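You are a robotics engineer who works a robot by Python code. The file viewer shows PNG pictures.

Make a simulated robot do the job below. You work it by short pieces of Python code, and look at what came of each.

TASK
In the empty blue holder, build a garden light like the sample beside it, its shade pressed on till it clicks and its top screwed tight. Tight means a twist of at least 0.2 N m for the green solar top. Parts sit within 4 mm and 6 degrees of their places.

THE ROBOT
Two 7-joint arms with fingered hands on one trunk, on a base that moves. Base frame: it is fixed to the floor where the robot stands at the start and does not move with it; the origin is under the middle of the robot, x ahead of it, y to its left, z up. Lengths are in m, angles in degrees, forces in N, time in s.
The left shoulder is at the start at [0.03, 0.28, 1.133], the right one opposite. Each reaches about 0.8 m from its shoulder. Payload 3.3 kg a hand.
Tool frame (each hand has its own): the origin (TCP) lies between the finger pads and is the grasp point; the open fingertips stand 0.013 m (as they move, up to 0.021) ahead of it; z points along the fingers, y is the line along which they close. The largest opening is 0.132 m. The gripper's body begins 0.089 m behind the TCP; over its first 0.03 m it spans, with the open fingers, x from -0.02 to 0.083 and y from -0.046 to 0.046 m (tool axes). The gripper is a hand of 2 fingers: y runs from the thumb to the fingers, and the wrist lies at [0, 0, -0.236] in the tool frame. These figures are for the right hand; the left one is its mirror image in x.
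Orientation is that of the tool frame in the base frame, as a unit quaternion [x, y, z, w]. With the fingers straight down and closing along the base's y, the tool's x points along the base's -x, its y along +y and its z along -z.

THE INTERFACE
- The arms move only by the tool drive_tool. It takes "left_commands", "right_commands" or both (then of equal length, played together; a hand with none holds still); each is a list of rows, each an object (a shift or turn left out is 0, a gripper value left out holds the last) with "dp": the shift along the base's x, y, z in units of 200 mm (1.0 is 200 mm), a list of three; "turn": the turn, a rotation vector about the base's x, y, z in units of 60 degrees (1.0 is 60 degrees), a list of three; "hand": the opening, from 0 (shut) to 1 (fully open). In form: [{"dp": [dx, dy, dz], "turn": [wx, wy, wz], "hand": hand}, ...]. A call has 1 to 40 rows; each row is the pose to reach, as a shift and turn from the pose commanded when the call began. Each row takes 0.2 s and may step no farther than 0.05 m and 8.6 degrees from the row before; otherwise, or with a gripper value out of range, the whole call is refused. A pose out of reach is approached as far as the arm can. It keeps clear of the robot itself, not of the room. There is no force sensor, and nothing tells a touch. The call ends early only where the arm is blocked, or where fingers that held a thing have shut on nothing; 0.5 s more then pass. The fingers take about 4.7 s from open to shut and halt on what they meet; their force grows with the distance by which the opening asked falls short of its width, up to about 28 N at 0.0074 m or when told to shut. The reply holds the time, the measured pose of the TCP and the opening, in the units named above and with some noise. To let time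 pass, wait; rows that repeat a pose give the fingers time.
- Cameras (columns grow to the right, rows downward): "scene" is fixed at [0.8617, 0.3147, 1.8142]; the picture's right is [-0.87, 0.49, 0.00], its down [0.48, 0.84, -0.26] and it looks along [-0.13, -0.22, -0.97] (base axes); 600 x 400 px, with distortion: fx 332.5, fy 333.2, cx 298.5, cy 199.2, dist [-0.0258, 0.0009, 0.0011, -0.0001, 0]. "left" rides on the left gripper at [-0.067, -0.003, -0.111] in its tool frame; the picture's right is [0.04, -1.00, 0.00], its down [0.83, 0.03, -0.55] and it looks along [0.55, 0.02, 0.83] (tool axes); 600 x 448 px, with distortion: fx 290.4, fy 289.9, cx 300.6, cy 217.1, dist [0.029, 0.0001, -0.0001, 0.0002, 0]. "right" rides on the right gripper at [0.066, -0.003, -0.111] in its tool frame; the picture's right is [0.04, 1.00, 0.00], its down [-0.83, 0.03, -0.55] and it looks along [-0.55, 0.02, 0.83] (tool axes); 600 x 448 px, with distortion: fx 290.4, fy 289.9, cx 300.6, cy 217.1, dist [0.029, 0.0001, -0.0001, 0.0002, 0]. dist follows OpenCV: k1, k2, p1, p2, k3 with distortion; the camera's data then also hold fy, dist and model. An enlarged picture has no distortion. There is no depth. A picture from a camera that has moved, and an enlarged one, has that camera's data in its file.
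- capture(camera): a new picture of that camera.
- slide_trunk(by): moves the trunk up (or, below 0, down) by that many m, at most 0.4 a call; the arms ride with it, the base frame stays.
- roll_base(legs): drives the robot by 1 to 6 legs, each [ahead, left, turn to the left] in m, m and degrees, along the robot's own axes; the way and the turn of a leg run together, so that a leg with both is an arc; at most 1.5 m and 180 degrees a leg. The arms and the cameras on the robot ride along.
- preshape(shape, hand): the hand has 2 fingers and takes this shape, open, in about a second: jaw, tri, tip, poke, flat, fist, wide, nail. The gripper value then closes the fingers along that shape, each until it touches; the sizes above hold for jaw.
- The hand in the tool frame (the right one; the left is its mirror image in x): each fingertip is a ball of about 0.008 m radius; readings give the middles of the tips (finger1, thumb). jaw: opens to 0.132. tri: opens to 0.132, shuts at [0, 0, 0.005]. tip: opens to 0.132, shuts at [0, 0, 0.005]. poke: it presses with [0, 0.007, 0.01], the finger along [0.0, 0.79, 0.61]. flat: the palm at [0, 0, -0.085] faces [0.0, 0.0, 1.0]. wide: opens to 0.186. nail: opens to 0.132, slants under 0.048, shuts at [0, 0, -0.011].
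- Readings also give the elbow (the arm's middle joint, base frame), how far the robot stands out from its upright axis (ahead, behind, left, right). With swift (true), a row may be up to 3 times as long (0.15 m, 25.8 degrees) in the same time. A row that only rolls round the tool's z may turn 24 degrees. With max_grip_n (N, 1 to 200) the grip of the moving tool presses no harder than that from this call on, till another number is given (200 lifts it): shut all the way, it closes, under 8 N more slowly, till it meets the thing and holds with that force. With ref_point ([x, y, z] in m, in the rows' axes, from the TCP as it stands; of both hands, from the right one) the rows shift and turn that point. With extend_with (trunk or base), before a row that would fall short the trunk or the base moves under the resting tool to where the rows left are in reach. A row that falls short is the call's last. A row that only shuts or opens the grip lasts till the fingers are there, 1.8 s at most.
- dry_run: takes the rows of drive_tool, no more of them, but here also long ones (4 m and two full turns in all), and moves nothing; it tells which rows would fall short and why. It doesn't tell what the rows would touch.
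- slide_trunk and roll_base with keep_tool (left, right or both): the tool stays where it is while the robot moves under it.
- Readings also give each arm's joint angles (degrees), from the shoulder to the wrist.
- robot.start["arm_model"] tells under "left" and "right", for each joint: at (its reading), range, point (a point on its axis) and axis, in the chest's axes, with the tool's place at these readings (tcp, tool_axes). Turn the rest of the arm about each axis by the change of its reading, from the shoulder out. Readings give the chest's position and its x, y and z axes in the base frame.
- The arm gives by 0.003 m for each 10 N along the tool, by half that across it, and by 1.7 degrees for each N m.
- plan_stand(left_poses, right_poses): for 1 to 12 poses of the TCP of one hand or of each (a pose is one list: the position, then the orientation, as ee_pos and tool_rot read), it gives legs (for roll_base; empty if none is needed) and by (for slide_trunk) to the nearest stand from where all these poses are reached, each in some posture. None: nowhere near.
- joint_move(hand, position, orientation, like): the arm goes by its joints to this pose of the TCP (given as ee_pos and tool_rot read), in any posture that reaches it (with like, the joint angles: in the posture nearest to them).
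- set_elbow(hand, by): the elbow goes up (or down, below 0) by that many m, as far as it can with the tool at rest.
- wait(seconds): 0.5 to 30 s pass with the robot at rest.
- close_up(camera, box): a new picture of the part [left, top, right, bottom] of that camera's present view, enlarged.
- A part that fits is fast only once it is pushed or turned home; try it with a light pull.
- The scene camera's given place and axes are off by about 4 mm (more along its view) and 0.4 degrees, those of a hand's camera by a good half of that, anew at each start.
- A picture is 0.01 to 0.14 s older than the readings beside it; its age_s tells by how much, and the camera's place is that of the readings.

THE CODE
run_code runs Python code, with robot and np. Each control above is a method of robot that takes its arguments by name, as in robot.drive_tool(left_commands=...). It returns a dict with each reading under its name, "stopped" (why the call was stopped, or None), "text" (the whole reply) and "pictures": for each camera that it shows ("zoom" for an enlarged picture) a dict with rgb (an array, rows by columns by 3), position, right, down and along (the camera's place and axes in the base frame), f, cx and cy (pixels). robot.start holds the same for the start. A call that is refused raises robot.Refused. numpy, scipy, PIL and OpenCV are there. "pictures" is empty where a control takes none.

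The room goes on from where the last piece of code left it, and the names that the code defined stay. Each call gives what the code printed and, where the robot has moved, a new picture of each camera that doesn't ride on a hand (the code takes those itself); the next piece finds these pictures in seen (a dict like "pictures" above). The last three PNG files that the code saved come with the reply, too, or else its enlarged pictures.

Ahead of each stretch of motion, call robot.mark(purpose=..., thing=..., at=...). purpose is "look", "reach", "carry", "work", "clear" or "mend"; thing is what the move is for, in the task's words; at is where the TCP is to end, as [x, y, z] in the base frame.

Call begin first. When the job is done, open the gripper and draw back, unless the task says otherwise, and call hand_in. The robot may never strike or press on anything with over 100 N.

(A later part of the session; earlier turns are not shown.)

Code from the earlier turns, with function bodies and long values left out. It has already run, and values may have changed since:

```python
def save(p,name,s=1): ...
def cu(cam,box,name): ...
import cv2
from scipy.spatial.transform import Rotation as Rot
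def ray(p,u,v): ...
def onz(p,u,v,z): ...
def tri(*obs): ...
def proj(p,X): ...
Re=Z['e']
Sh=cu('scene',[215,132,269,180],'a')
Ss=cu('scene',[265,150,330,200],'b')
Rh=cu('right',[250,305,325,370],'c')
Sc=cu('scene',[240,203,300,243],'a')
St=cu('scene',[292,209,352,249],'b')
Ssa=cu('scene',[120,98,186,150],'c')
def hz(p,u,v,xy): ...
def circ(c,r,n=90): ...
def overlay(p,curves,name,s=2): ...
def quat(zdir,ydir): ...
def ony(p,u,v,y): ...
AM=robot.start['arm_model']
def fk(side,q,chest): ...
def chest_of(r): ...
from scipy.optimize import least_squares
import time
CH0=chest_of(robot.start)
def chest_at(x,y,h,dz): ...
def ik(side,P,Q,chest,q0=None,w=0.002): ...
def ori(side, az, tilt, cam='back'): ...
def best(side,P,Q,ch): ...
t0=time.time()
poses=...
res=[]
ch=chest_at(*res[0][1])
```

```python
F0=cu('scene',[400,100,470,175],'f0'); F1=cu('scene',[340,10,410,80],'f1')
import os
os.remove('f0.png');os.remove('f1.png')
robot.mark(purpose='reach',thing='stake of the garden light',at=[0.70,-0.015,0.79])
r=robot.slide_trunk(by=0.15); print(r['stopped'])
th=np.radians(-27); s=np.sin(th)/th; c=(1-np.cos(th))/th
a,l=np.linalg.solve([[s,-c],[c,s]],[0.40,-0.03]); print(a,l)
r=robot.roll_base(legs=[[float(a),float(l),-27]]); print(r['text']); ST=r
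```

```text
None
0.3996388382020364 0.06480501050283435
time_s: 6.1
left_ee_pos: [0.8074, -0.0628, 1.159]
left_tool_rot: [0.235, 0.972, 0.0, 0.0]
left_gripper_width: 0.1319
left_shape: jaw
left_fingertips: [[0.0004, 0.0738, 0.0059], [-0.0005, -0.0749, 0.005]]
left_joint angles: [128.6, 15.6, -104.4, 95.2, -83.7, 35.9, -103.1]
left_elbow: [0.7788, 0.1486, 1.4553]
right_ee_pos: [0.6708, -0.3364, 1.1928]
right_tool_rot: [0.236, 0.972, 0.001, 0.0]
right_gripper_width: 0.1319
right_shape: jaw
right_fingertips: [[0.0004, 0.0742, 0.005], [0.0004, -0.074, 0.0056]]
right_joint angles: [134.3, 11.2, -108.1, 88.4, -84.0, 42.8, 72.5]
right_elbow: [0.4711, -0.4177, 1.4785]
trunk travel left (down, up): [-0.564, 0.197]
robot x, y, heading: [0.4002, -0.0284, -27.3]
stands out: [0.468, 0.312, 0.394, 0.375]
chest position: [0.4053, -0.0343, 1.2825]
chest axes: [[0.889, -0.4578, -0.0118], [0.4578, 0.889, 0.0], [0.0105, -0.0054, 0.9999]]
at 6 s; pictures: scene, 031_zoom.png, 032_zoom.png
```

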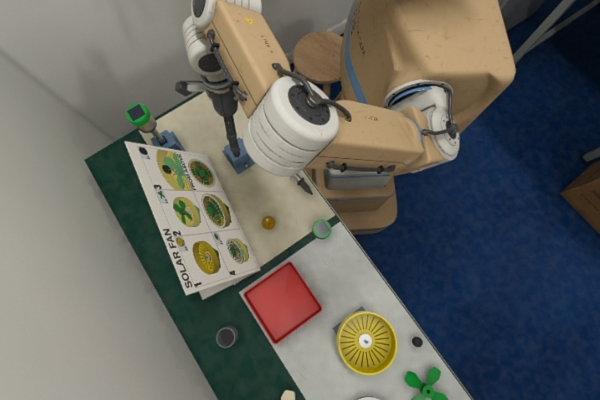

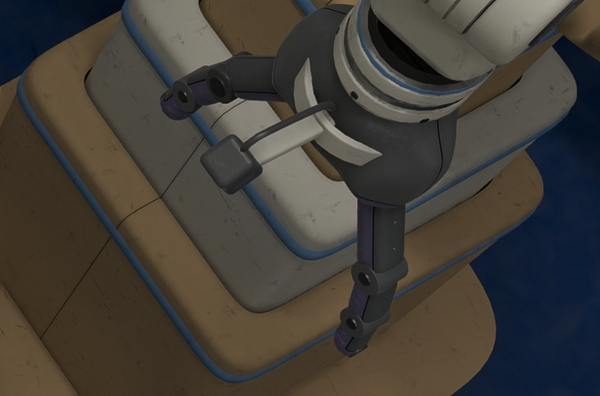

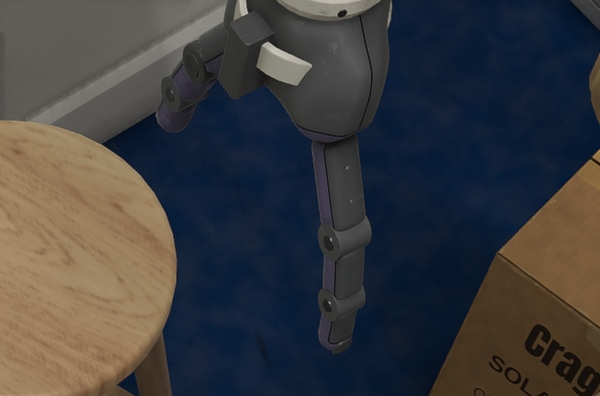

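```python
def cap(cam,name=None,s=1.5):
    global ST
    r=robot.capture(camera=cam); p=r['pictures'][cam]
    if 'left_ee_pos' in r: ST=r
    if name: save(p,name+'.png',s)
    return p
L1=cap('left','a'); R1=cap('right','b')
print(ST['text'])
```

```text
time_s: 6.1
left_ee_pos: [0.8074, -0.0628, 1.159]
left_tool_rot: [0.235, 0.972, 0.0, 0.0]
left_gripper_width: 0.1319
left_shape: jaw
left_fingertips: [[0.0004, 0.0738, 0.0059], [-0.0005, -0.0749, 0.005]]
left_joint angles: [128.6, 15.6, -104.4, 95.2, -83.7, 35.9, -103.1]
left_elbow: [0.7788, 0.1486, 1.4553]
right_ee_pos: [0.6708, -0.3364, 1.1928]
right_tool_rot: [0.236, 0.972, 0.001, 0.0]
right_gripper_width: 0.1319
right_shape: jaw
right_fingertips: [[0.0004, 0.0742, 0.005], [0.0004, -0.074, 0.0056]]
right_joint angles: [134.3, 11.2, -108.1, 88.4, -84.0, 42.8, 72.5]
right_elbow: [0.4711, -0.4177, 1.4785]
trunk travel left (down, up): [-0.564, 0.197]
robot x, y, heading: [0.4002, -0.0284, -27.3]
stands out: [0.468, 0.312, 0.394, 0.375]
chest position: [0.4053, -0.0343, 1.2825]
chest axes: [[0.889, -0.4578, -0.0118], [0.4578, 0.889, 0.0], [0.0105, -0.0054, 0.9999]]
at 6 s; pictures: a.png, b.png
```

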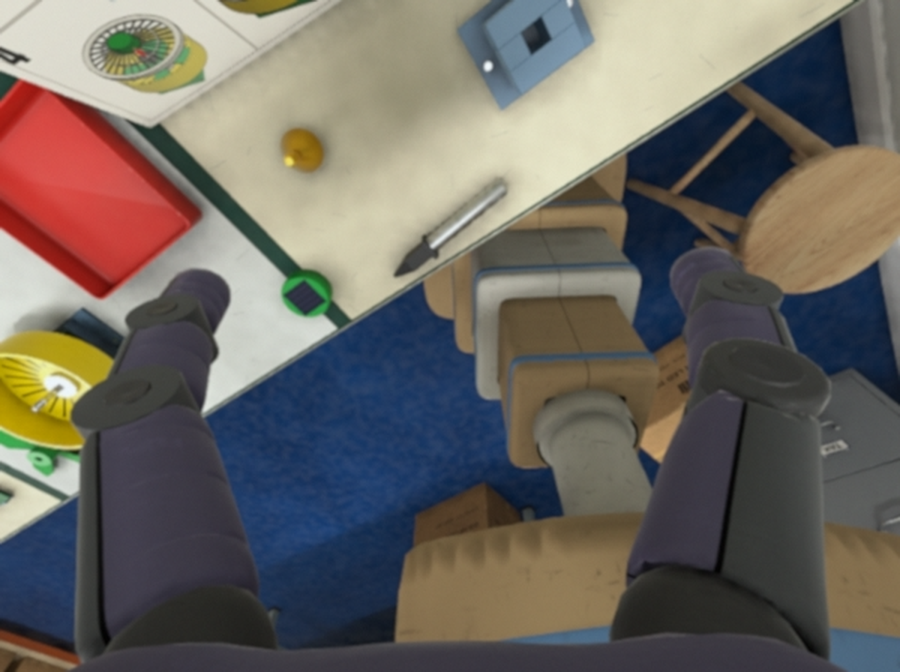

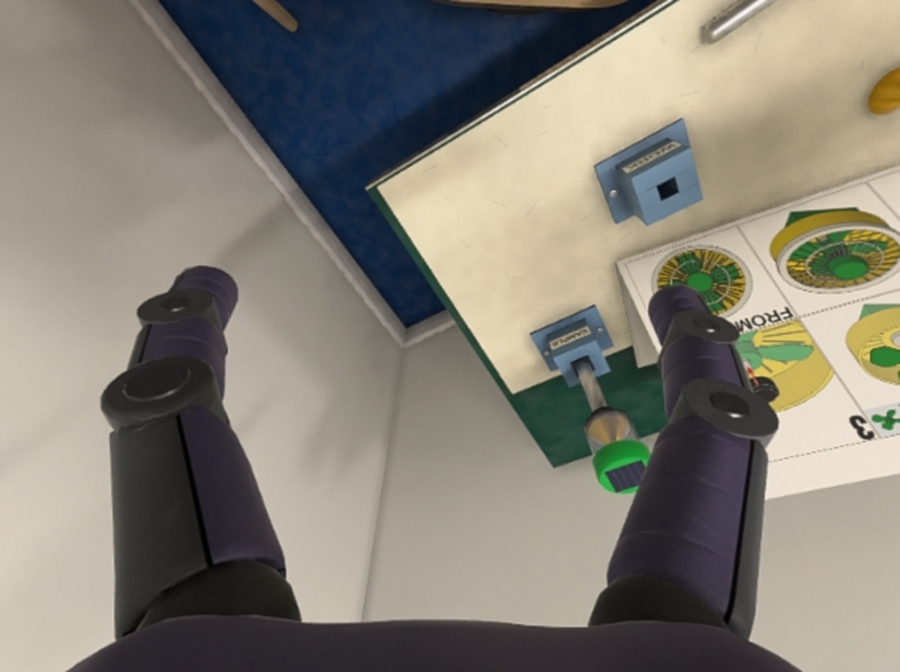

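```python
L1h=cu('left',[300,0,404,78],'a'); L1s=cu('left',[250,112,354,190],'b'); R1h=cu('right',[382,74,486,152],'c')
```

```text
at 6 s; pictures: a.png, b.png, c.png
```

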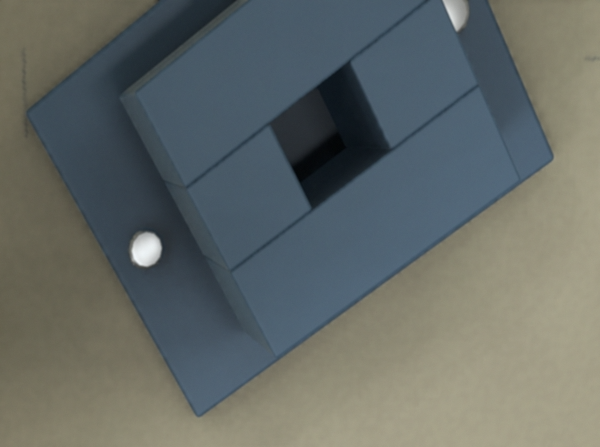

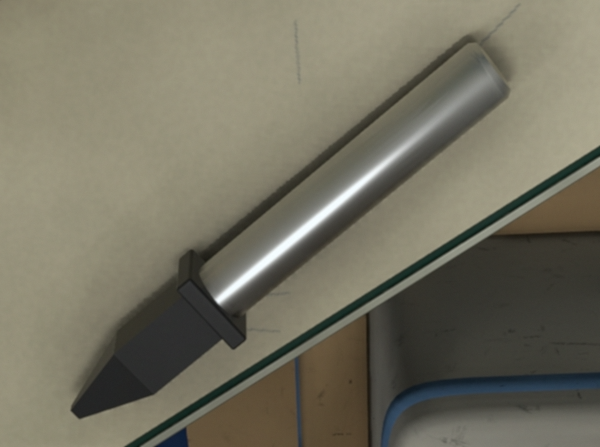

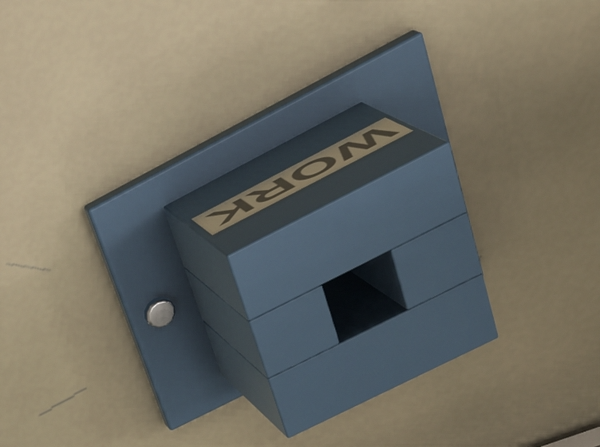

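```python
R1s=cu('right',[340,230,470,335],'d'); L1c=cu('left',[162,70,242,130],'e'); L1t=cu('left',[165,165,245,225],'f')
```

```text
at 6 s; pictures: d.png, e.png, f.png
```

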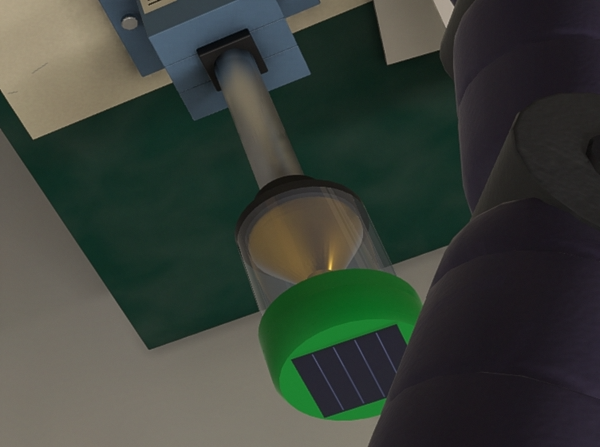

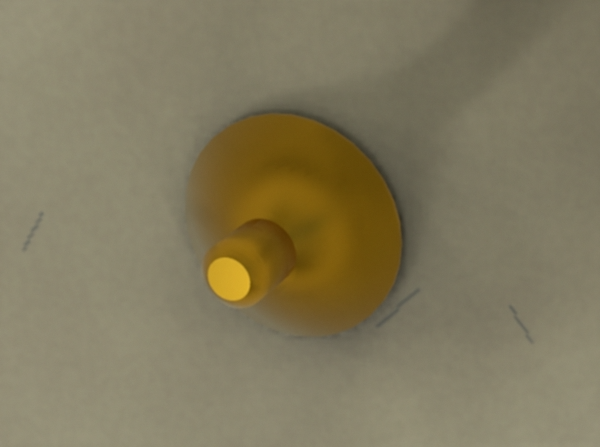

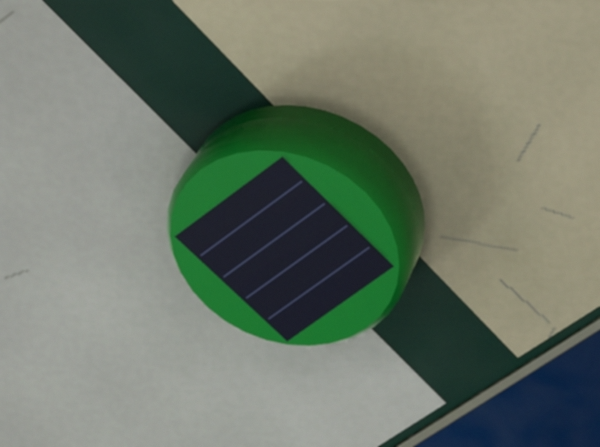

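```python
OBS=[] # (cam, view id, picture, point, u, v)
def add(cam,view,p,d):
    for k,uv in d.items(): OBS.append((cam,view,p,k,*uv))
add('scene','s',Sh,{'t--':(281,43),'t-+':(362,160),'t++':(231,241),'t+-':(150,124),'h--':(264,110),'h-+':(289,148),'h++':(248,173),'h+-':(223,135),'p--':(298,54),'p-+':(431,241),'p++':(265,346),'p+-':(134,157)})
add('right','r0',Rh,{'t--':(169,275),'t-+':(397,270),'t++':(405,398),'t+-':(190,404),'h--':(252,320),'h-+':(324,318),'h++':(327,358),'h+-':(257,360),'p--':(113,73),'p-+':(465,64),'p++':(470,236),'p+-':(142,245)})
add('left','l1',L1h,{'h+-':(351,61),'h--':(390,151),'h-+':(312,209),'h++':(271,124),'t--':(520,180),'t-+':(277,357),'t++':(136,93),'p--':(553,155),'p-+':(199,414),'p++':(28,116)})
add('right','r1',R1h,{'t--':(229,255),'t-+':(449,141),'t++':(498,336),'t+-':(287,437),'h--':(322,285),'h-+':(391,250),'h++':(407,309),'h+-':(339,342),'p--':(88,210),'p-+':(421,34),'p+-':(170,429)})
add('left','l1',L1s,{'ct+':(188,279),'ct-':(245,339),'cs+':(178,288),'cs-':(235,349),'tip':(76,413),'end':(493,66)})
add('scene','s',Ss,{'ct-':(346,216),'ct+':(297,254),'cs-':(352,223),'cs+':(303,262),'tip':(418,353)})
add('right','r0',Re,{'ct-':(348,218),'ct+':(347,263),'cs-':(362,218),'cs+':(361,263),'tip':(505,205),'end':(68,236)})
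add('left','l1',L1c,{'cone':(229,279)}); add('scene','s',Sc,{'cone':(271,165.5)})
add('left','l1',L1t,{'g1':(283,157),'g2':(393,266),'g3':(288,340),'g4':(176,236)}); add('scene','s',St,{'g2':(311,113),'g3':(385,208),'g4':(288,279),'g1':(215,183)})
add('right','r1',R1s,{'s--':(292,361),'s-+':(396,324),'s+-':(325,417)}); add('scene','s',Ssa,{'s--':(196,46),'s-+':(244,124),'s+-':(101,100)})
CAL={c:np.zeros(6) for c in ('scene','left','right')}
def corr(p,e):
    B=np.stack([p['right'],p['down'],p['along']],1); U,_,V=np.linalg.svd(B); B=U@V
    B2=B@cv2.Rodrigues(np.array(e[3:],float))[0]; q=dict(p); q['position']=np.array(p['position'])+B@e[:3]
    q['right'],q['down'],q['along']=B2.T; return q
def C(cam,p): return corr(p,CAL[cam])
PT={}
def bundle(sv=(0.0003,0.03)):
    names=sorted({o[3] for o in OBS}); views=sorted({o[1] for o in OBS}); cams=list(CAL)
    X0=np.array([tri(*[(o[2],o[4],o[5]) for o in OBS if o[3]==n])[0] for n in names])
    sc=np.concatenate([[.004,.004,.006]+[np.radians(.4)]*3]+[[.0023]*3+[np.radians(.23)]*3]*2+[[sv[0]]*3+[np.radians(sv[1])]*3]*len(views))
    n0=len(sc)
    def f(x):
        e=(x[:n0]*sc).reshape(-1,6); X=X0+x[n0:].reshape(-1,3)*.001; out=[x[:n0]]; cache={}
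        for cam,v,p,k,u,w in OBS:
            if id(p) not in cache: cache[id(p)]=corr(p,e[cams.index(cam)]+e[3+views.index(v)])
            out.append((proj(cache[id(p)],X[names.index(k)])[0]-[u,w])/1.0)
        return np.concatenate(out)
    s=least_squares(f,np.zeros(n0+X0.size),loss='soft_l1',f_scale=2)
    e=(s.x[:n0]*sc).reshape(-1,6)
    for i,c in enumerate(cams): CAL[c]=e[i]; print(c,(e[i][:3]*1000).round(1),np.degrees(e[i][3:]).round(2))
    for i,c in enumerate(views): print(c,(e[3+i][:3]*1000).round(1),np.degrees(e[3+i][3:]).round(2))
    X=X0+s.x[n0:].reshape(-1,3)*.001
    for n,x in zip(names,X): PT[n]=x
    rr=s.fun[n0:].reshape(-1,2); print('rms',rr.std(), [(o[1],o[3],r.round(1)) for o,r in zip(OBS,rr) if np.linalg.norm(r)>2.5])
bundle()
for k,v in PT.items(): print(k,v)
```

```text
scene [-1.3  0.2 -2.4] [-0.01 -0.31  0.54]
left [0.4 0.1 2. ] [-0.01 -0.13  0.08]
right [ 1.  -0.5 -1.9] [0.06 0.28 0.19]
l1 [0. 0. 0.] [-0. -0.  0.]
r0 [-0.1 -0.  -0. ] [ 0.01 -0.01  0.01]
r1 [0.1 0.  0. ] [-0.01  0.01 -0.01]
s [-0.  0. -0.] [-0. -0.  0.]
rms 0.5268842973251746 []
cone [0.8538 0.0919 0.8253]
cs+ [0.7111 0.032  0.802 ]
cs- [0.686  0.0273 0.8024]
ct+ [0.7118 0.0276 0.8015]
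ct- [0.6869 0.023  0.8015]
end [ 0.7185 -0.0774  0.7852]
g1 [0.7405 0.1793 0.798 ]
g2 [0.7032 0.1753 0.7983]
g3 [0.6989 0.2127 0.798 ]
g4 [0.7366 0.2166 0.7983]
h++ [ 0.8372 -0.1438  0.8383]
h+- [ 0.8387 -0.1628  0.8382]
h-+ [ 0.8188 -0.1451  0.8381]
h-- [ 0.8202 -0.1641  0.8381]
p++ [ 0.8637 -0.1007  0.7824]
p+- [ 0.8728 -0.2004  0.7815]
p-+ [ 0.7856 -0.1075  0.7811]
p-- [ 0.7939 -0.2069  0.7804]
s+- [ 1.0422 -0.3168  1.0194]
s-+ [ 1.0016 -0.2824  1.0192]
s-- [ 1.0042 -0.3197  1.0199]
t++ [ 0.8559 -0.1217  0.8383]
t+- [ 0.8609 -0.1814  0.8381]
t-+ [ 0.7965 -0.1266  0.838 ]
t-- [ 0.8014 -0.186   0.8377]
tip [0.6882 0.0854 0.7919]
at 6 s; pictures: none, as the robot has not moved
```

```python
from scipy.interpolate import PchipInterpolator
from scipy.spatial.transform import Slerp, RotationSpline
def meas(side,r=None):
    r=r or ST; return np.array(r[side+'_ee_pos']),Rot.from_quat(r[side+'_tool_rot'])
CMD={s:meas(s) for s in ('left','right')}
def dense(side,wps,start=None):
    P0,Q0=start or CMD[side]; Ps=[P0]+[np.array(w[0],float) for w in wps]; Qs=[Q0]+[w[1] for w in wps]
    d=[max(np.linalg.norm(Ps[i+1]-Ps[i])/.045,np.degrees((Qs[i+1]*Qs[i].inv()).magnitude())/8,1e-3) for i in range(len(wps))]
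    t=np.concatenate([[0],np.cumsum(d)]); u=np.linspace(0,t[-1],801)
    P=PchipInterpolator(t,np.array(Ps))(u); Q=Slerp(t,Rot.concatenate(Qs))(u)
    return P,Q,np.searchsorted(t,u,side='left').clip(1,len(wps))-1
def rows(side,wps,v=0.04,w=8.0,n=None,start=None):
    P0,Q0=CMD[side]; P,Q,seg=dense(side,wps,start)
    ds=np.maximum(np.linalg.norm(np.diff(P,axis=0),axis=1)/v,np.degrees((Q[1:]*Q[:-1].inv()).magnitude())/w)+1e-9
    s=np.concatenate([[0],np.cumsum(ds)])
    def prof(n): return np.minimum(1,np.minimum((np.arange(n)+1)/2.2,(n-np.arange(n))/3.))
    if n is None:
        n=1
        while prof(n).sum()<s[-1]: n+=1
    tt=np.cumsum(prof(n)); tt*=s[-1]/tt[-1]; out=[]
    for x in tt:
        i=int(round(np.interp(x,s,np.arange(len(s)))))
        row={'dp':((P[i]-P0)/.2).tolist(),'turn':(np.degrees((Q[i]*Q0.inv()).as_rotvec())/60).tolist()}
        wp=wps[seg[i]]
        if len(wp)>2 and wp[2] is not None: row['hand']=float(np.clip(wp[2]/0.132,0,1))
        out.append(row)
    return out
def build(left=None,right=None,**k):
    W={s:w for s,w in (('left',left),('right',right)) if w}
    n=max(len(rows(s,w,**k)) for s,w in W.items()); k['n']=n
    return W,{s+'_commands':rows(s,w,**k) for s,w in W.items()}
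def report(sides=('left',)):
    for s in sides:
        P,Q=meas(s); print(s,'t',ST['time_s'],'pos',P,'err mm',((P-CMD[s][0])*1000).round(1),'rot err',np.degrees((Q*CMD[s][1].inv()).as_rotvec()).round(2),'w',ST[s+'_gripper_width'],'q',ST[s+'_joint angles'],'tips',ST[s+'_fingertips'],'stopped',ST['stopped'])
def go(left=None,right=None,grip=None,**k):
    global ST
    W,a=build(left,right,**k)
    if grip: a['max_grip_n']=grip
    ST=robot.drive_tool(**a)
    if ST['stopped']: print(ST['text'])
    for s,w in W.items(): CMD[s]=(np.array(w[-1][0],float),w[-1][1]) if not ST['stopped'] else meas(s)
    report(W); return ST
def dry(left=None,right=None,**k):
    W,a=build(left,right,**k); print(len(list(a.values())[0]),robot.dry_run(**a)['text'])
T=0.776
ax=PT['tip']-PT['end']; ax/=np.linalg.norm(ax); ax[2]=0.029; ax/=np.linalg.norm(ax); azs=np.degrees(np.arctan2(ax[1],ax[0]))
col=(PT['ct+']+PT['ct-'])/2-[0,0,.0127]; G=col-ax*0.04; print(ax,azs,G)
Qp=ori('left',azs,21.7,'front'); zp=Qp.as_matrix()[:,2]
pre=G-zp*0.07
Pw=np.array([.66,-.28,.925]); Qw=ori('right',25,45)
dry(left=[(pre,Qp,0.05)],right=[(Pw,Qw)])
ch=chest_of(ST)
for P,Q in [(G,Qp),([.829,-.154,.96],ori('left',-85.3,70)),([.829,-.154,.883],ori('left',-85.3,70))]: print(best('left',P,Q,ch))
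```

```text
[-0.1828  0.9827  0.029 ] 100.54027583017 [ 0.7067 -0.014   0.7877]
18 every row is in reach
left fingertips at the last pose, as now bent (base frame): [[0.638, -0.051, 0.848], [0.784, -0.023, 0.848]]
right fingertips at the last pose, as now bent (base frame): [[0.631, -0.211, 0.921], [0.694, -0.346, 0.921]]
(array([  76.3363,   -7.3282, -127.2647,   74.7732,  -70.7287,    6.9366,
         32.611 ]), np.float64(3.777416234478749e-05), np.float64(13.271286019006325))
(array([ 32.0996,  46.175 , -60.9467, 105.2533, -14.4175,  -3.6414,
       -41.4813]), np.float64(5.519576198988621e-07), np.float64(38.746708877068684))
(array([ 26.9363,  39.3003, -62.6543,  89.5513, -10.2688,   5.9832,
       -50.9605]), np.float64(1.0245200752558349e-07), np.float64(54.44868004617692))
at 6 s; pictures: scene
```

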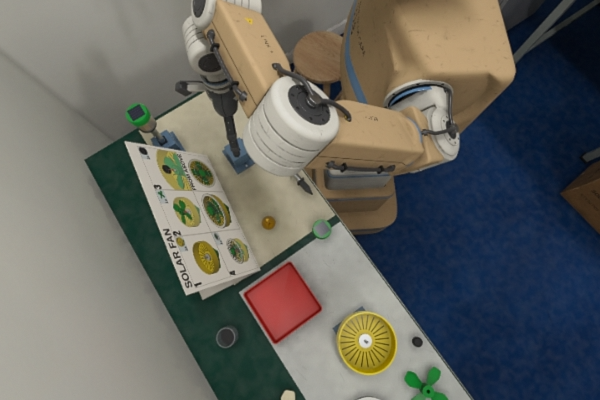

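```python
robot.mark(purpose='reach',thing='stake of the garden light',at=G.tolist())
go(left=[(pre,Qp,0.045)],right=[(Pw,Qw)])
L2=cap('left','a'); R2=cap('right','b')
```

```text
left t 10.8 pos [ 0.71   -0.0385  0.8515] err mm [-1.4  0.9 -1.2] rot err [ 0.09 -0.18 -0.08] w 0.0445 q [87.5, -8.9, -124.4, 82.6, -72.9, 14.8, 38.1] tips [[-0.0001, 0.0304, 0.0044], [-0.0002, -0.0308, 0.0046]] stopped None
right t 10.8 pos [ 0.657  -0.2804  0.9233] err mm [-3.  -0.4 -1.7] rot err [ 0.09 -0.13 -0.11] w 0.1319 q [72.8, 47.9, -113.5, 129.6, -12.0, -39.5, -8.8] tips [[0.0004, 0.0742, 0.005], [0.0004, -0.074, 0.0056]] stopped None
at 11 s; pictures: scene, a.png, b.png
```

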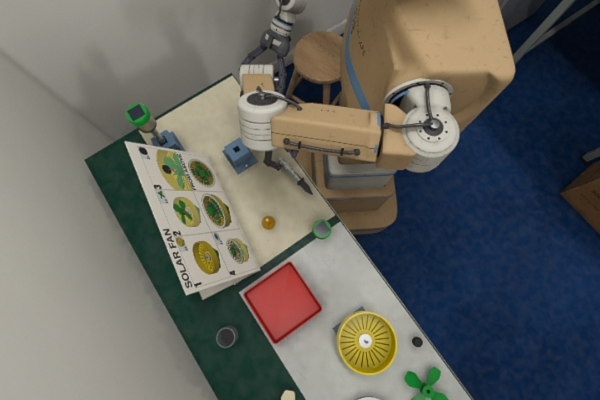

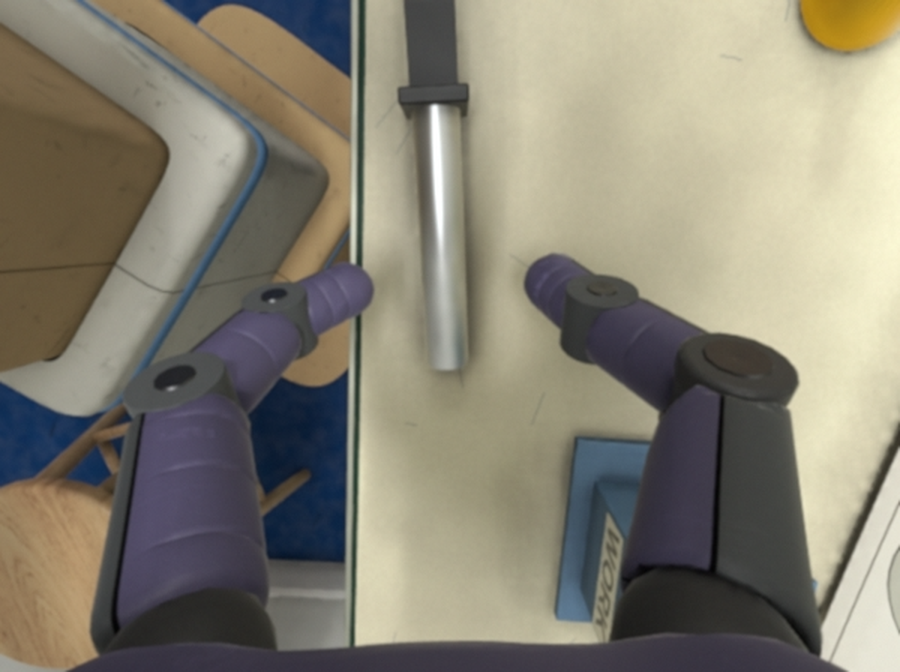

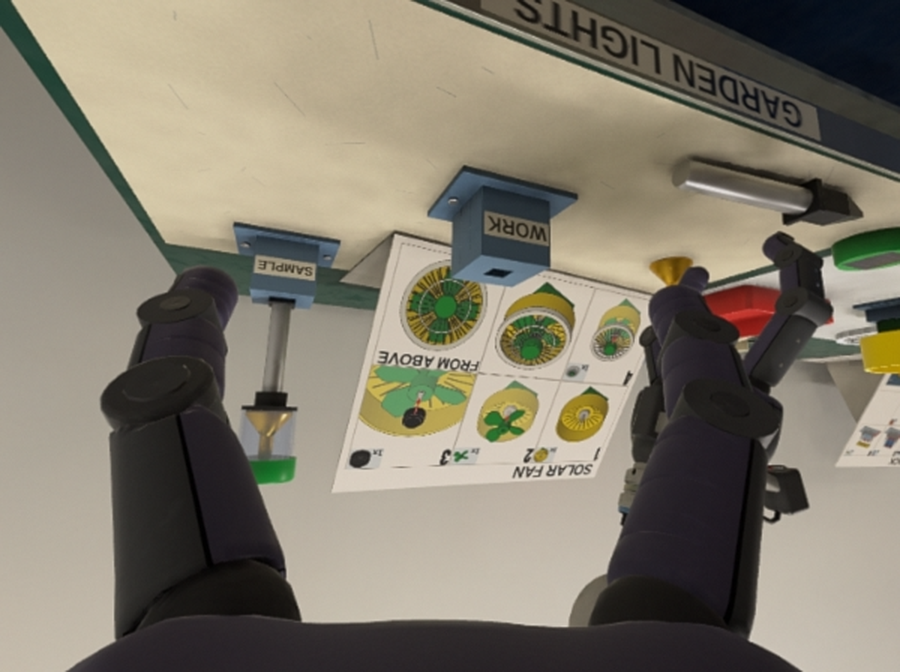

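```python
R2s=cu('right',[125,245,235,328],'a'); R2h=cu('right',[275,104,395,194],'b'); L2s=cu('left',[250,35,330,95],'c')
```

```text
at 11 s; pictures: a.png, b.png, c.png
```

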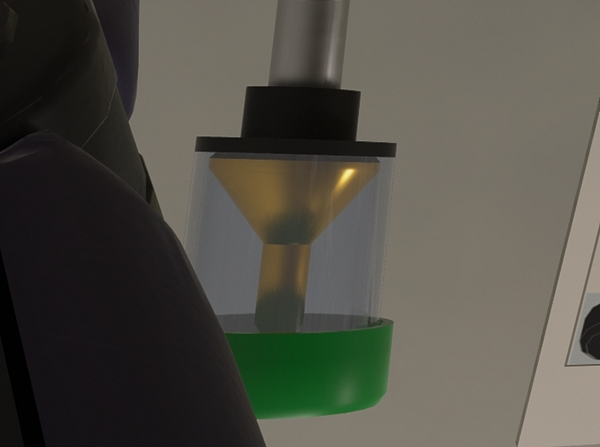

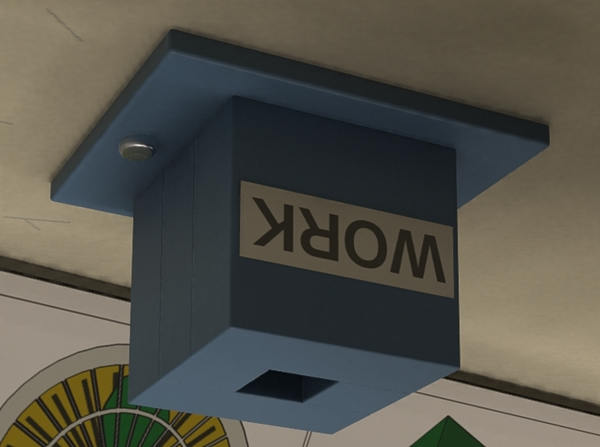

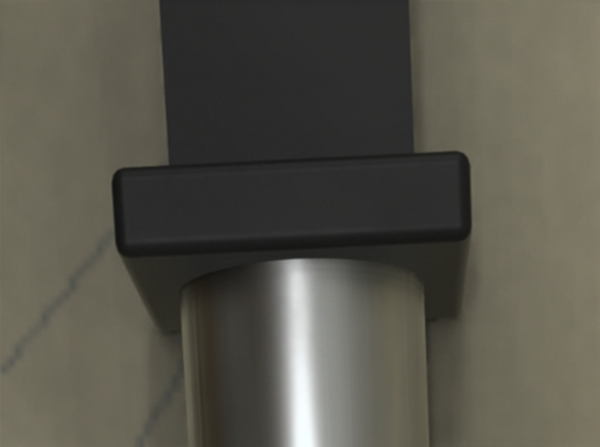

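```python
L2e=cu('left',[258,205,338,265],'d'); L2h=cu('left',[320,280,510,422],'e'); R2k=cu('right',[440,85,590,197],'f')
```

```text
at 11 s; pictures: d.png, e.png, f.png
```

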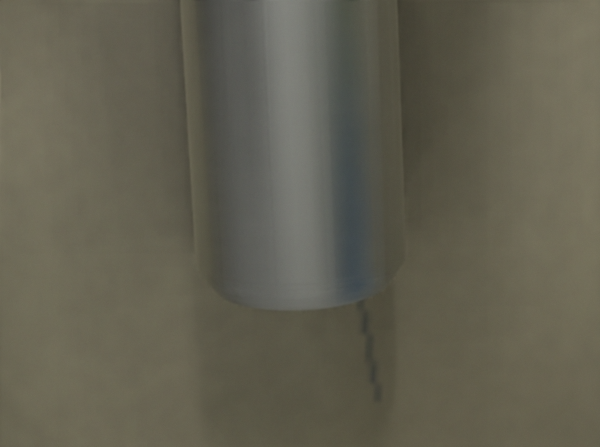

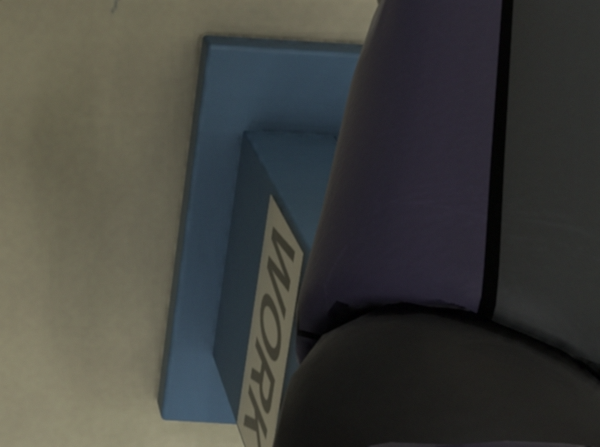

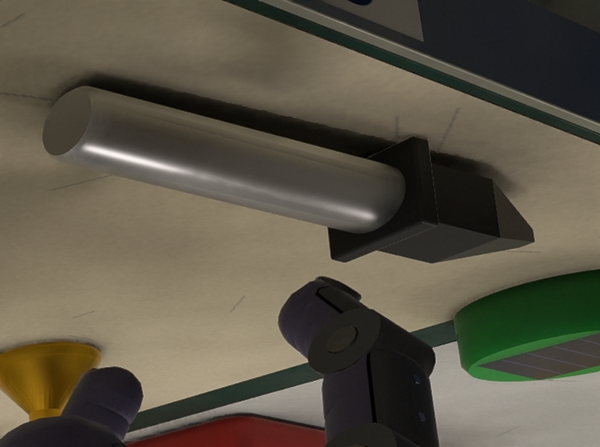

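```python
add('right','r2',R2h,{'t--':(231,326),'t-+':(460,368),'t++':(332,433),'t+-':(129,403),'h--':(269,369),'h-+':(338,381),'h++':(303,402),'h+-':(235,392),'p--':(171,50),'p-+':(549,144),'p+-':(51,199)})
add('left','l2',L2s,{'ct-':(118,251),'ct+':(469,235),'cs-':(114,170),'cs+':(467,153)})
add('left','l2',L2h,{'p-+':(207,43),'p--':(163,420)})
add('right','r2',R2k,{'ct-':(420,221),'ct+':(333,259),'cs-':(438,223),'cs+':(345,261),'tip':(532,238),'end':(67,121)})
bundle()
for k,v in PT.items(): print(k,v)
sc=(PT['s+-']+PT['s-+'])/2; p=C('right',R2s)
for n,a,b in [('tube',(270,85),(342,88)),('hub bot',(247,87),(361,91)),('disc bot',(197,138),(397,143)),('disc top',(196,152),(396,156)),('cone',(210,160),(380,164)),('stem',(263,243),(311,245))]:
    A=hz(p,*a,sc);B=hz(p,*b,sc); print(n,(A+B)/2,np.linalg.norm(A-B))
print(hz(p,394,322,sc),hz(p,387,395,sc))
```

```text
scene [0.6 0.7 0.2] [ 0.29 -0.21  0.36]
left [0.  3.6 3.6] [-0.11  0.29  0.15]
right [ 1.3 -1.3 -5.6] [ 0.09  0.17 -0.13]
l1 [ 0.2  0.2 -0.2] [-0.02  0.01  0.01]
l2 [-0.2 -0.2  0.3] [ 0.02 -0.   -0.01]
r0 [-0.3  0.3 -0. ] [-0.01 -0.02  0.03]
r1 [ 0.4  0.  -0.1] [-0.    0.05  0.  ]
r2 [-0.1 -0.3  0.1] [ 0.02 -0.02 -0.03]
s [0. 0. 0.] [ 0. -0.  0.]
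rms 0.8018922890587968 [('s', 'ct-', array([-2.6, -1. ])), ('l2', 'p-+', array([2.3, 1.3])), ('l2', 'p--', array([-0.8, -2.5])), ('r2', 'ct-', array([ 3.8, -0.8]))]
cone [0.8478 0.0906 0.8282]
cs+ [0.706  0.0309 0.8061]
cs- [0.6811 0.0262 0.8062]
ct+ [0.7069 0.0258 0.8059]
ct- [0.682 0.021 0.806]
end [ 0.7136 -0.0783  0.7897]
g1 [0.7348 0.177  0.801 ]
g2 [0.6976 0.173  0.8015]
g3 [0.6932 0.2102 0.801 ]
g4 [0.7307 0.2142 0.8011]
h++ [ 0.832  -0.1437  0.8427]
h+- [ 0.8336 -0.1625  0.8428]
h-+ [ 0.8138 -0.1451  0.8425]
h-- [ 0.8153 -0.1639  0.8426]
p++ [ 0.858  -0.101   0.7872]
p+- [ 0.8673 -0.2     0.7866]
p-+ [ 0.7803 -0.1079  0.7858]
p-- [ 0.7888 -0.2067  0.7862]
s+- [ 1.0371 -0.3143  1.0228]
s-+ [ 0.9967 -0.2803  1.0225]
s-- [ 0.9994 -0.3173  1.0234]
t++ [ 0.8506 -0.1217  0.8426]
t+- [ 0.8556 -0.181   0.8428]
t-+ [ 0.7916 -0.1266  0.8425]
t-- [ 0.7966 -0.1858  0.8423]
tip [0.6826 0.0836 0.7958]
tube [ 1.0168 -0.2975  0.939 ] 0.01887201616601923
hub bot [ 1.0165 -0.2978  0.9397] 0.029813949491680494
disc bot [ 1.0156 -0.2979  0.954 ] 0.05179360198641736
disc top [ 1.0156 -0.2978  0.9577] 0.051689977163463595
cone [ 1.016  -0.2979  0.9599] 0.04393513325832307
stem [ 1.0169 -0.298   0.9821] 0.012335424805110724
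[ 1.0127 -0.2684  1.0028] [ 1.0127 -0.2684  1.0223]
at 11 s; pictures: none, as the robot has not moved
```

```python
def tips(side,r=None):
    r=r or ST; P,Q=meas(side,r); return [P+Q.apply(t) for t in r[side+'_fingertips']]
def sph(p,c,r=0.008,n=60):
    d=c-p['position']; L=np.linalg.norm(d); d/=L; u=np.cross(d,[0.3,0.2,1]);u/=np.linalg.norm(u); v=np.cross(d,u)
    a=np.linspace(0,2*np.pi,n); rr=r*L/np.sqrt(L*L-r*r); return c+rr*(np.outer(np.cos(a),u)+np.outer(np.sin(a),v))
L2f=cu('left',[190,115,410,280],'a'); ST2=ST
overlay(L2f,[sph(L2f,t) for t in tips('left')],'a.png')
R2f1=cu('right',[90,160,190,235],'b');overlay(R2f1,[sph(R2f1,t) for t in tips('right')],'b.png',1)
R2f2=cu('right',[405,140,555,252],'c');overlay(R2f2,[sph(R2f2,t) for t in tips('right')+tips('left')],'c.png')
```

```text
at 11 s; pictures: a.png, b.png, c.png
```

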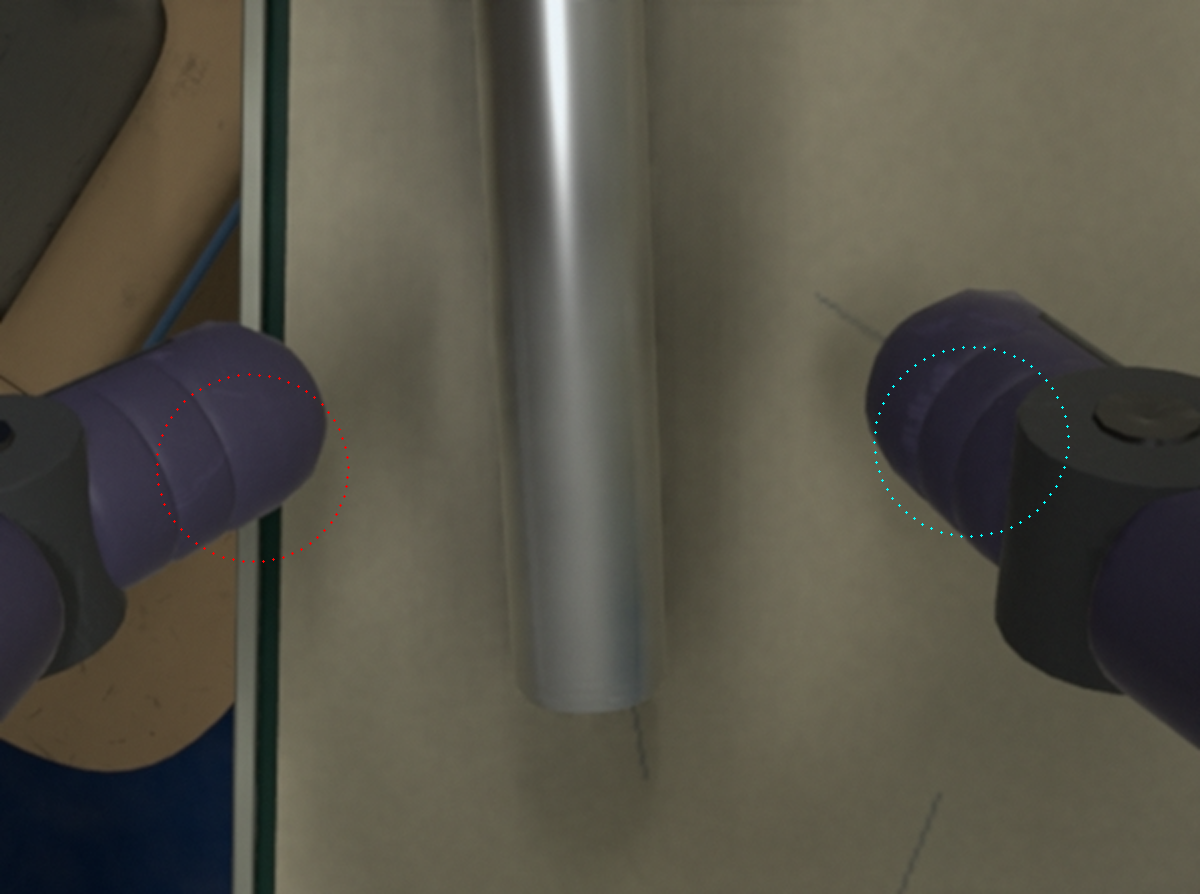

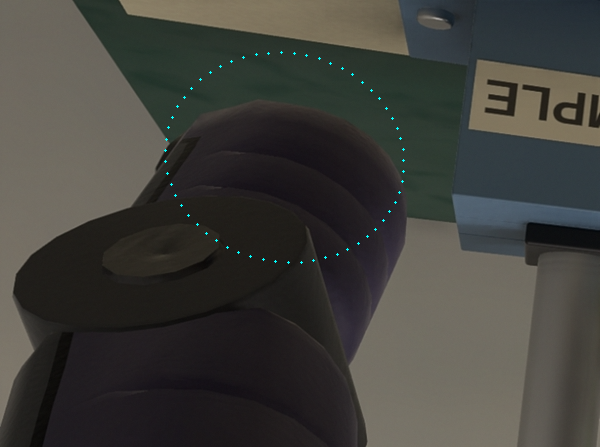

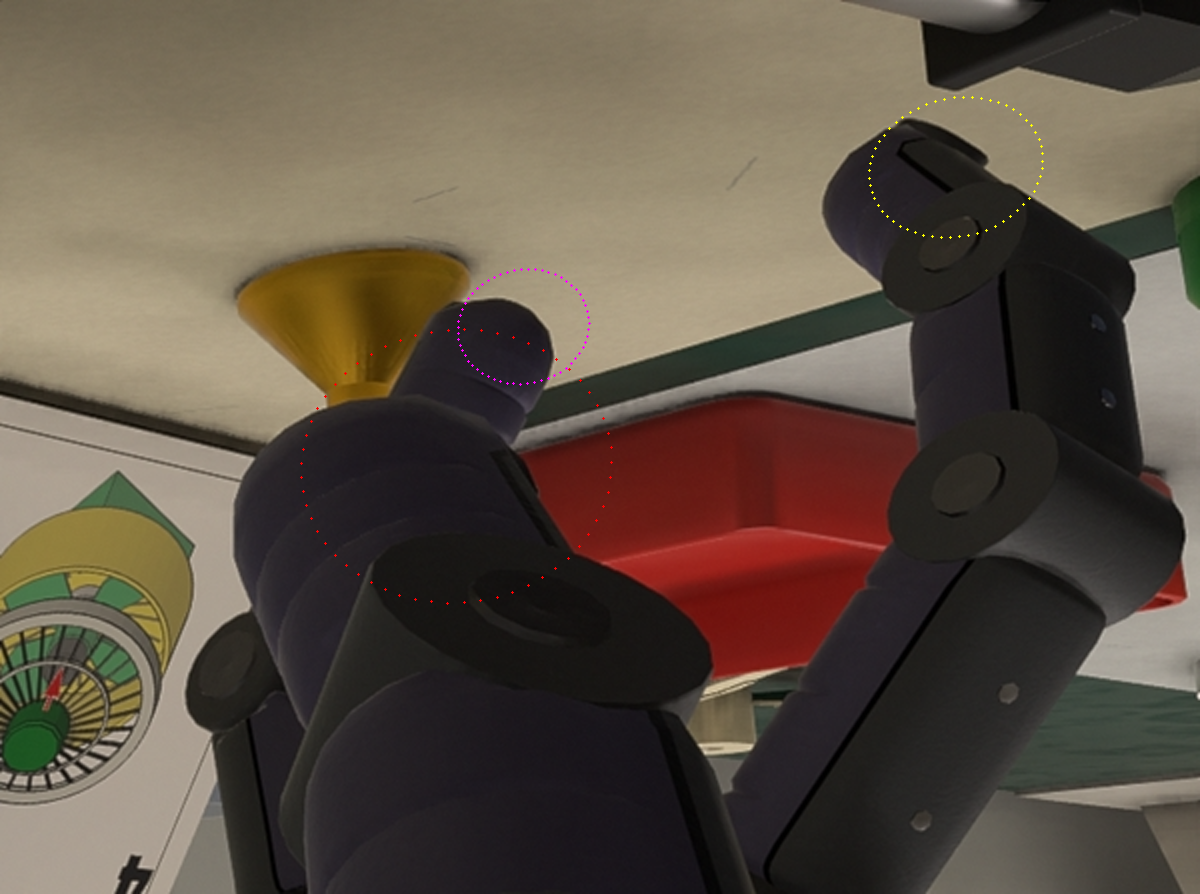

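```python
FIX=[]
tl=tips('left',ST2);tr=tips('right',ST2)
FIX+=[('left','l2',L2f,tl[0],114,210),('left','l2',L2f,tl[1],483,194),('right','r2',R2f1,tr[1],291,202),('right','r2',R2f2,tr[0],192,264.5),('right','r2',R2f2,tl[0],454,95),('right','r2',R2f2,tl[1],244,177)]
tl0=tips('left',robot.start);tr0=tips('right',robot.start)
FIX+=[('scene','s',F0,tl0[1],176,105),('scene','s',F0,tl0[0],349,342),('scene','s',F1,tr0[1],172,117),('scene','s',F1,tr0[0],334,338)]
def bundle(sv=(0.0004,0.04)):
    names=sorted({o[3] for o in OBS}); views=sorted({o[1] for o in OBS}); cams=list(CAL)
    X0=np.array([tri(*[(C(o[0],o[2]),o[4],o[5]) for o in OBS if o[3]==n])[0] for n in names])
    sc=np.concatenate([[.004,.004,.008]+[np.radians(.4)]*3]+[[.0025,.0025,.005]+[np.radians(.25)]*3]*2+[[sv[0]]*3+[np.radians(sv[1])]*3]*len(views))
    n0=len(sc)
    def f(x):
        e=(x[:n0]*sc).reshape(-1,6); X=X0+x[n0:].reshape(-1,3)*.001; out=[x[:n0]]; cache={}
        for cam,v,p,k,u,w in OBS:
            if id(p) not in cache: cache[id(p)]=corr(p,e[cams.index(cam)]+e[3+views.index(v)])
            Xk=X[names.index(k)]; sg=np.hypot(0.8,0.0002*p['f']/np.linalg.norm(X0[names.index(k)]-p['position']))
            out.append((proj(cache[id(p)],Xk)[0]-[u,w])/sg)
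        for cam,v,p,Xk,u,w in FIX:
            sg=0.0007*p['f']/np.linalg.norm(Xk-p['position'])
            out.append((proj(corr(p,e[cams.index(cam)]),Xk)[0]-[u,w])/sg)
        return np.concatenate(out)
    s=least_squares(f,np.zeros(n0+X0.size),loss='soft_l1',f_scale=2)
    e=(s.x[:n0]*sc).reshape(-1,6)
    for i,c in enumerate(cams): CAL[c]=e[i]; print(c,(e[i][:3]*1000).round(1),np.degrees(e[i][3:]).round(2))
    for i,c in enumerate(views): print(c,(e[3+i][:3]*1000).round(1),np.degrees(e[3+i][3:]).round(2))
    X=X0+s.x[n0:].reshape(-1,3)*.001
    for n,x in zip(names,X): PT[n]=x
    rr=s.fun[n0:].reshape(-1,2); print('rms',rr.std(), [(o[1],o[3],r.round(1)) for o,r in zip(OBS,rr) if np.linalg.norm(r)>2.5], rr[len(OBS):].round(1).tolist())
bundle()
for k,v in PT.items(): print(k,v)
```

```text
scene [ 0.8 -1.4  0.3] [ 0.19 -0.16  0.3 ]
left [0.6 3.7 4.4] [-0.02  0.21  0.04]
right [ 0.8 -2.7 -4.4] [-0.    0.25 -0.1 ]
l1 [ 0.2  0.3 -0.3] [-0.02  0.01  0.01]
l2 [-0.2 -0.3  0.3] [ 0.02 -0.01 -0.01]
r0 [-0.3  0.4  0. ] [-0.02 -0.02  0.02]
r1 [ 0.4  0.1 -0.2] [-0.    0.07  0.  ]
r2 [ 0.  -0.4 -0.2] [ 0.02 -0.   -0.04]
s [-0.2  0.2  0.1] [-0.03 -0.04  0.01]
rms 0.789227273112468 [('s', 'ct-', array([-3.1, -0.6])), ('l2', 'p-+', array([2.1, 1.4])), ('r2', 'ct-', array([ 3.8, -0.7]))] [[-0.1, -0.1], [0.2, 0.4], [1.0, -0.9], [0.2, -1.2], [-1.0, 2.3], [-0.6, -0.6], [0.7, 1.3], [0.2, -1.0], [0.3, 0.6], [-0.5, -2.2]]
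cone [0.8479 0.0909 0.8278]
cs+ [0.7061 0.0309 0.8053]
cs- [0.6812 0.0262 0.8053]
ct+ [0.707  0.0261 0.8051]
ct- [0.6823 0.0212 0.805 ]
end [ 0.7139 -0.0781  0.7887]
g1 [0.7347 0.1773 0.8003]
g2 [0.6975 0.1732 0.8007]
g3 [0.6931 0.2104 0.8002]
g4 [0.7306 0.2145 0.8004]
h++ [ 0.8323 -0.1435  0.8417]
h+- [ 0.8339 -0.1623  0.8418]
h-+ [ 0.8141 -0.1449  0.8416]
h-- [ 0.8155 -0.1637  0.8416]
p++ [ 0.8583 -0.1007  0.7863]
p+- [ 0.8677 -0.1997  0.7856]
p-+ [ 0.7806 -0.1076  0.7848]
p-- [ 0.7893 -0.2065  0.7851]
s+- [ 1.0374 -0.3141  1.0219]
s-+ [ 0.9969 -0.2801  1.0216]
s-- [ 0.9997 -0.3172  1.0224]
t++ [ 0.8508 -0.1214  0.8417]
t+- [ 0.8559 -0.1807  0.8418]
t-+ [ 0.7918 -0.1265  0.8415]
t-- [ 0.7969 -0.1856  0.8413]
tip [0.6827 0.0838 0.795 ]
at 11 s; pictures: none, as the robot has not moved
```

```python
T=0.7792
def sync(side='left'): CMD[side]=meas(side)
def grip(side,w,force=None,n=1):
    global ST
    a={side+'_commands':[{'hand':float(np.clip(w/0.132,0,1))}]*n}
    if force: a['max_grip_n']=force
    ST=robot.drive_tool(**a); report((side,))
col=(PT['ct+']+PT['ct-'])/2-[0,0,.013]; ax=col-PT['end']; print(np.linalg.norm(ax)); ax/=np.linalg.norm(ax); print(ax,np.degrees(np.arctan2(ax[1],ax[0])))
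B=col-ax*0.033-[0,0,0.0005]; G=B-zp*0.0047; print(B,G)
sync()
robot.mark(purpose='reach',thing='stake of the garden light',at=G.tolist())
go(left=[(G,Qp,0.036)],v=0.025)
print(tips('left'))
p=cu('right',[440,85,590,197],'a'); L3=cap('left','b')
```

```text
0.10364005482256067
[-0.1856  0.9821  0.0319] 100.70343439641152
[ 0.7008 -0.0088  0.7905] [ 0.7011 -0.0105  0.7949]
left t 12.1 pos [ 0.7026 -0.0094  0.7962] err mm [1.5 1.1 1.3] rot err [-0.03  0.24 -0.16] w 0.0353 q [79.5, -6.9, -129.1, 80.8, -68.3, 8.1, 36.9] tips [[-0.0003, 0.0256, 0.0055], [-0.0003, -0.0261, 0.0041]] stopped None
[array([ 0.677 , -0.0117,  0.7913]), array([ 0.7279, -0.0029,  0.7924])]
at 12 s; pictures: scene, a.png, b.png
```

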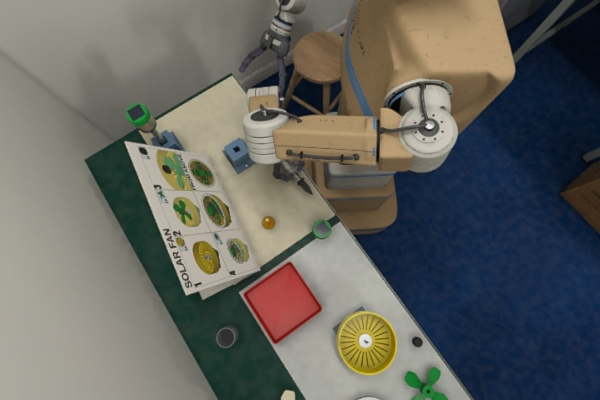

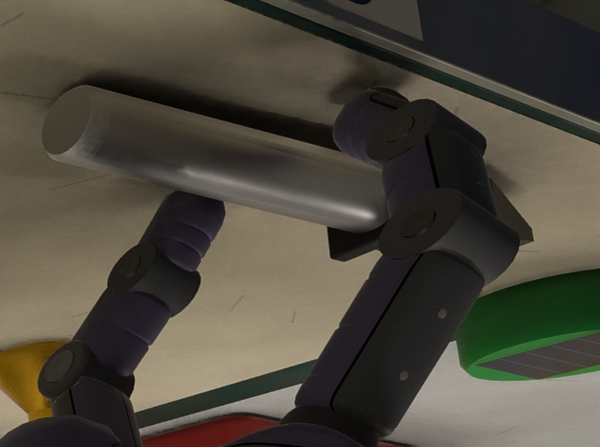

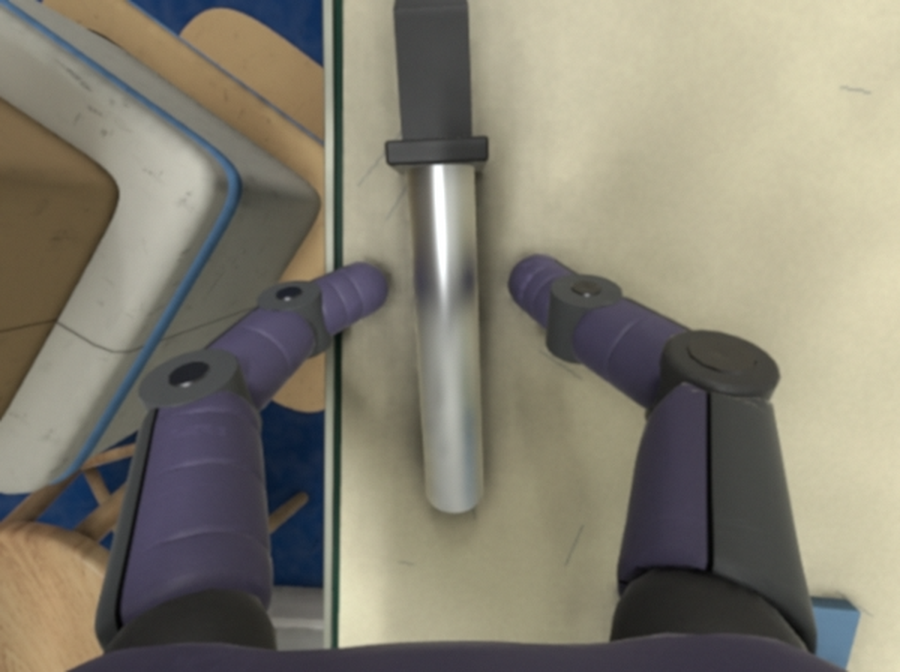

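```python
d=np.array([-.0013,-.0005,-.0016])
ST=robot.drive_tool(left_commands=[{'dp':(d/.2).tolist(),'hand':0.03/.132},{'dp':(d/.2).tolist(),'hand':0}])
report(); print(tips('left'))
p=cu('right',[440,85,590,197],'a'); L3=cap('left','b')
```

```text
left t 14.0 pos [ 0.7002 -0.0117  0.7959] err mm [-0.9 -1.2  1. ] rot err [-0.2   0.21 -0.09] w 0.0161 q [80.0, -7.9, -130.6, 80.9, -66.6, 9.0, 37.9] tips [[-0.0006, 0.0133, 0.0051], [-0.0004, -0.016, 0.0036]] stopped None
[array([ 0.6867, -0.0117,  0.7914]), array([ 0.7156, -0.0071,  0.7926])]
at 14 s; pictures: scene, a.png, b.png
```

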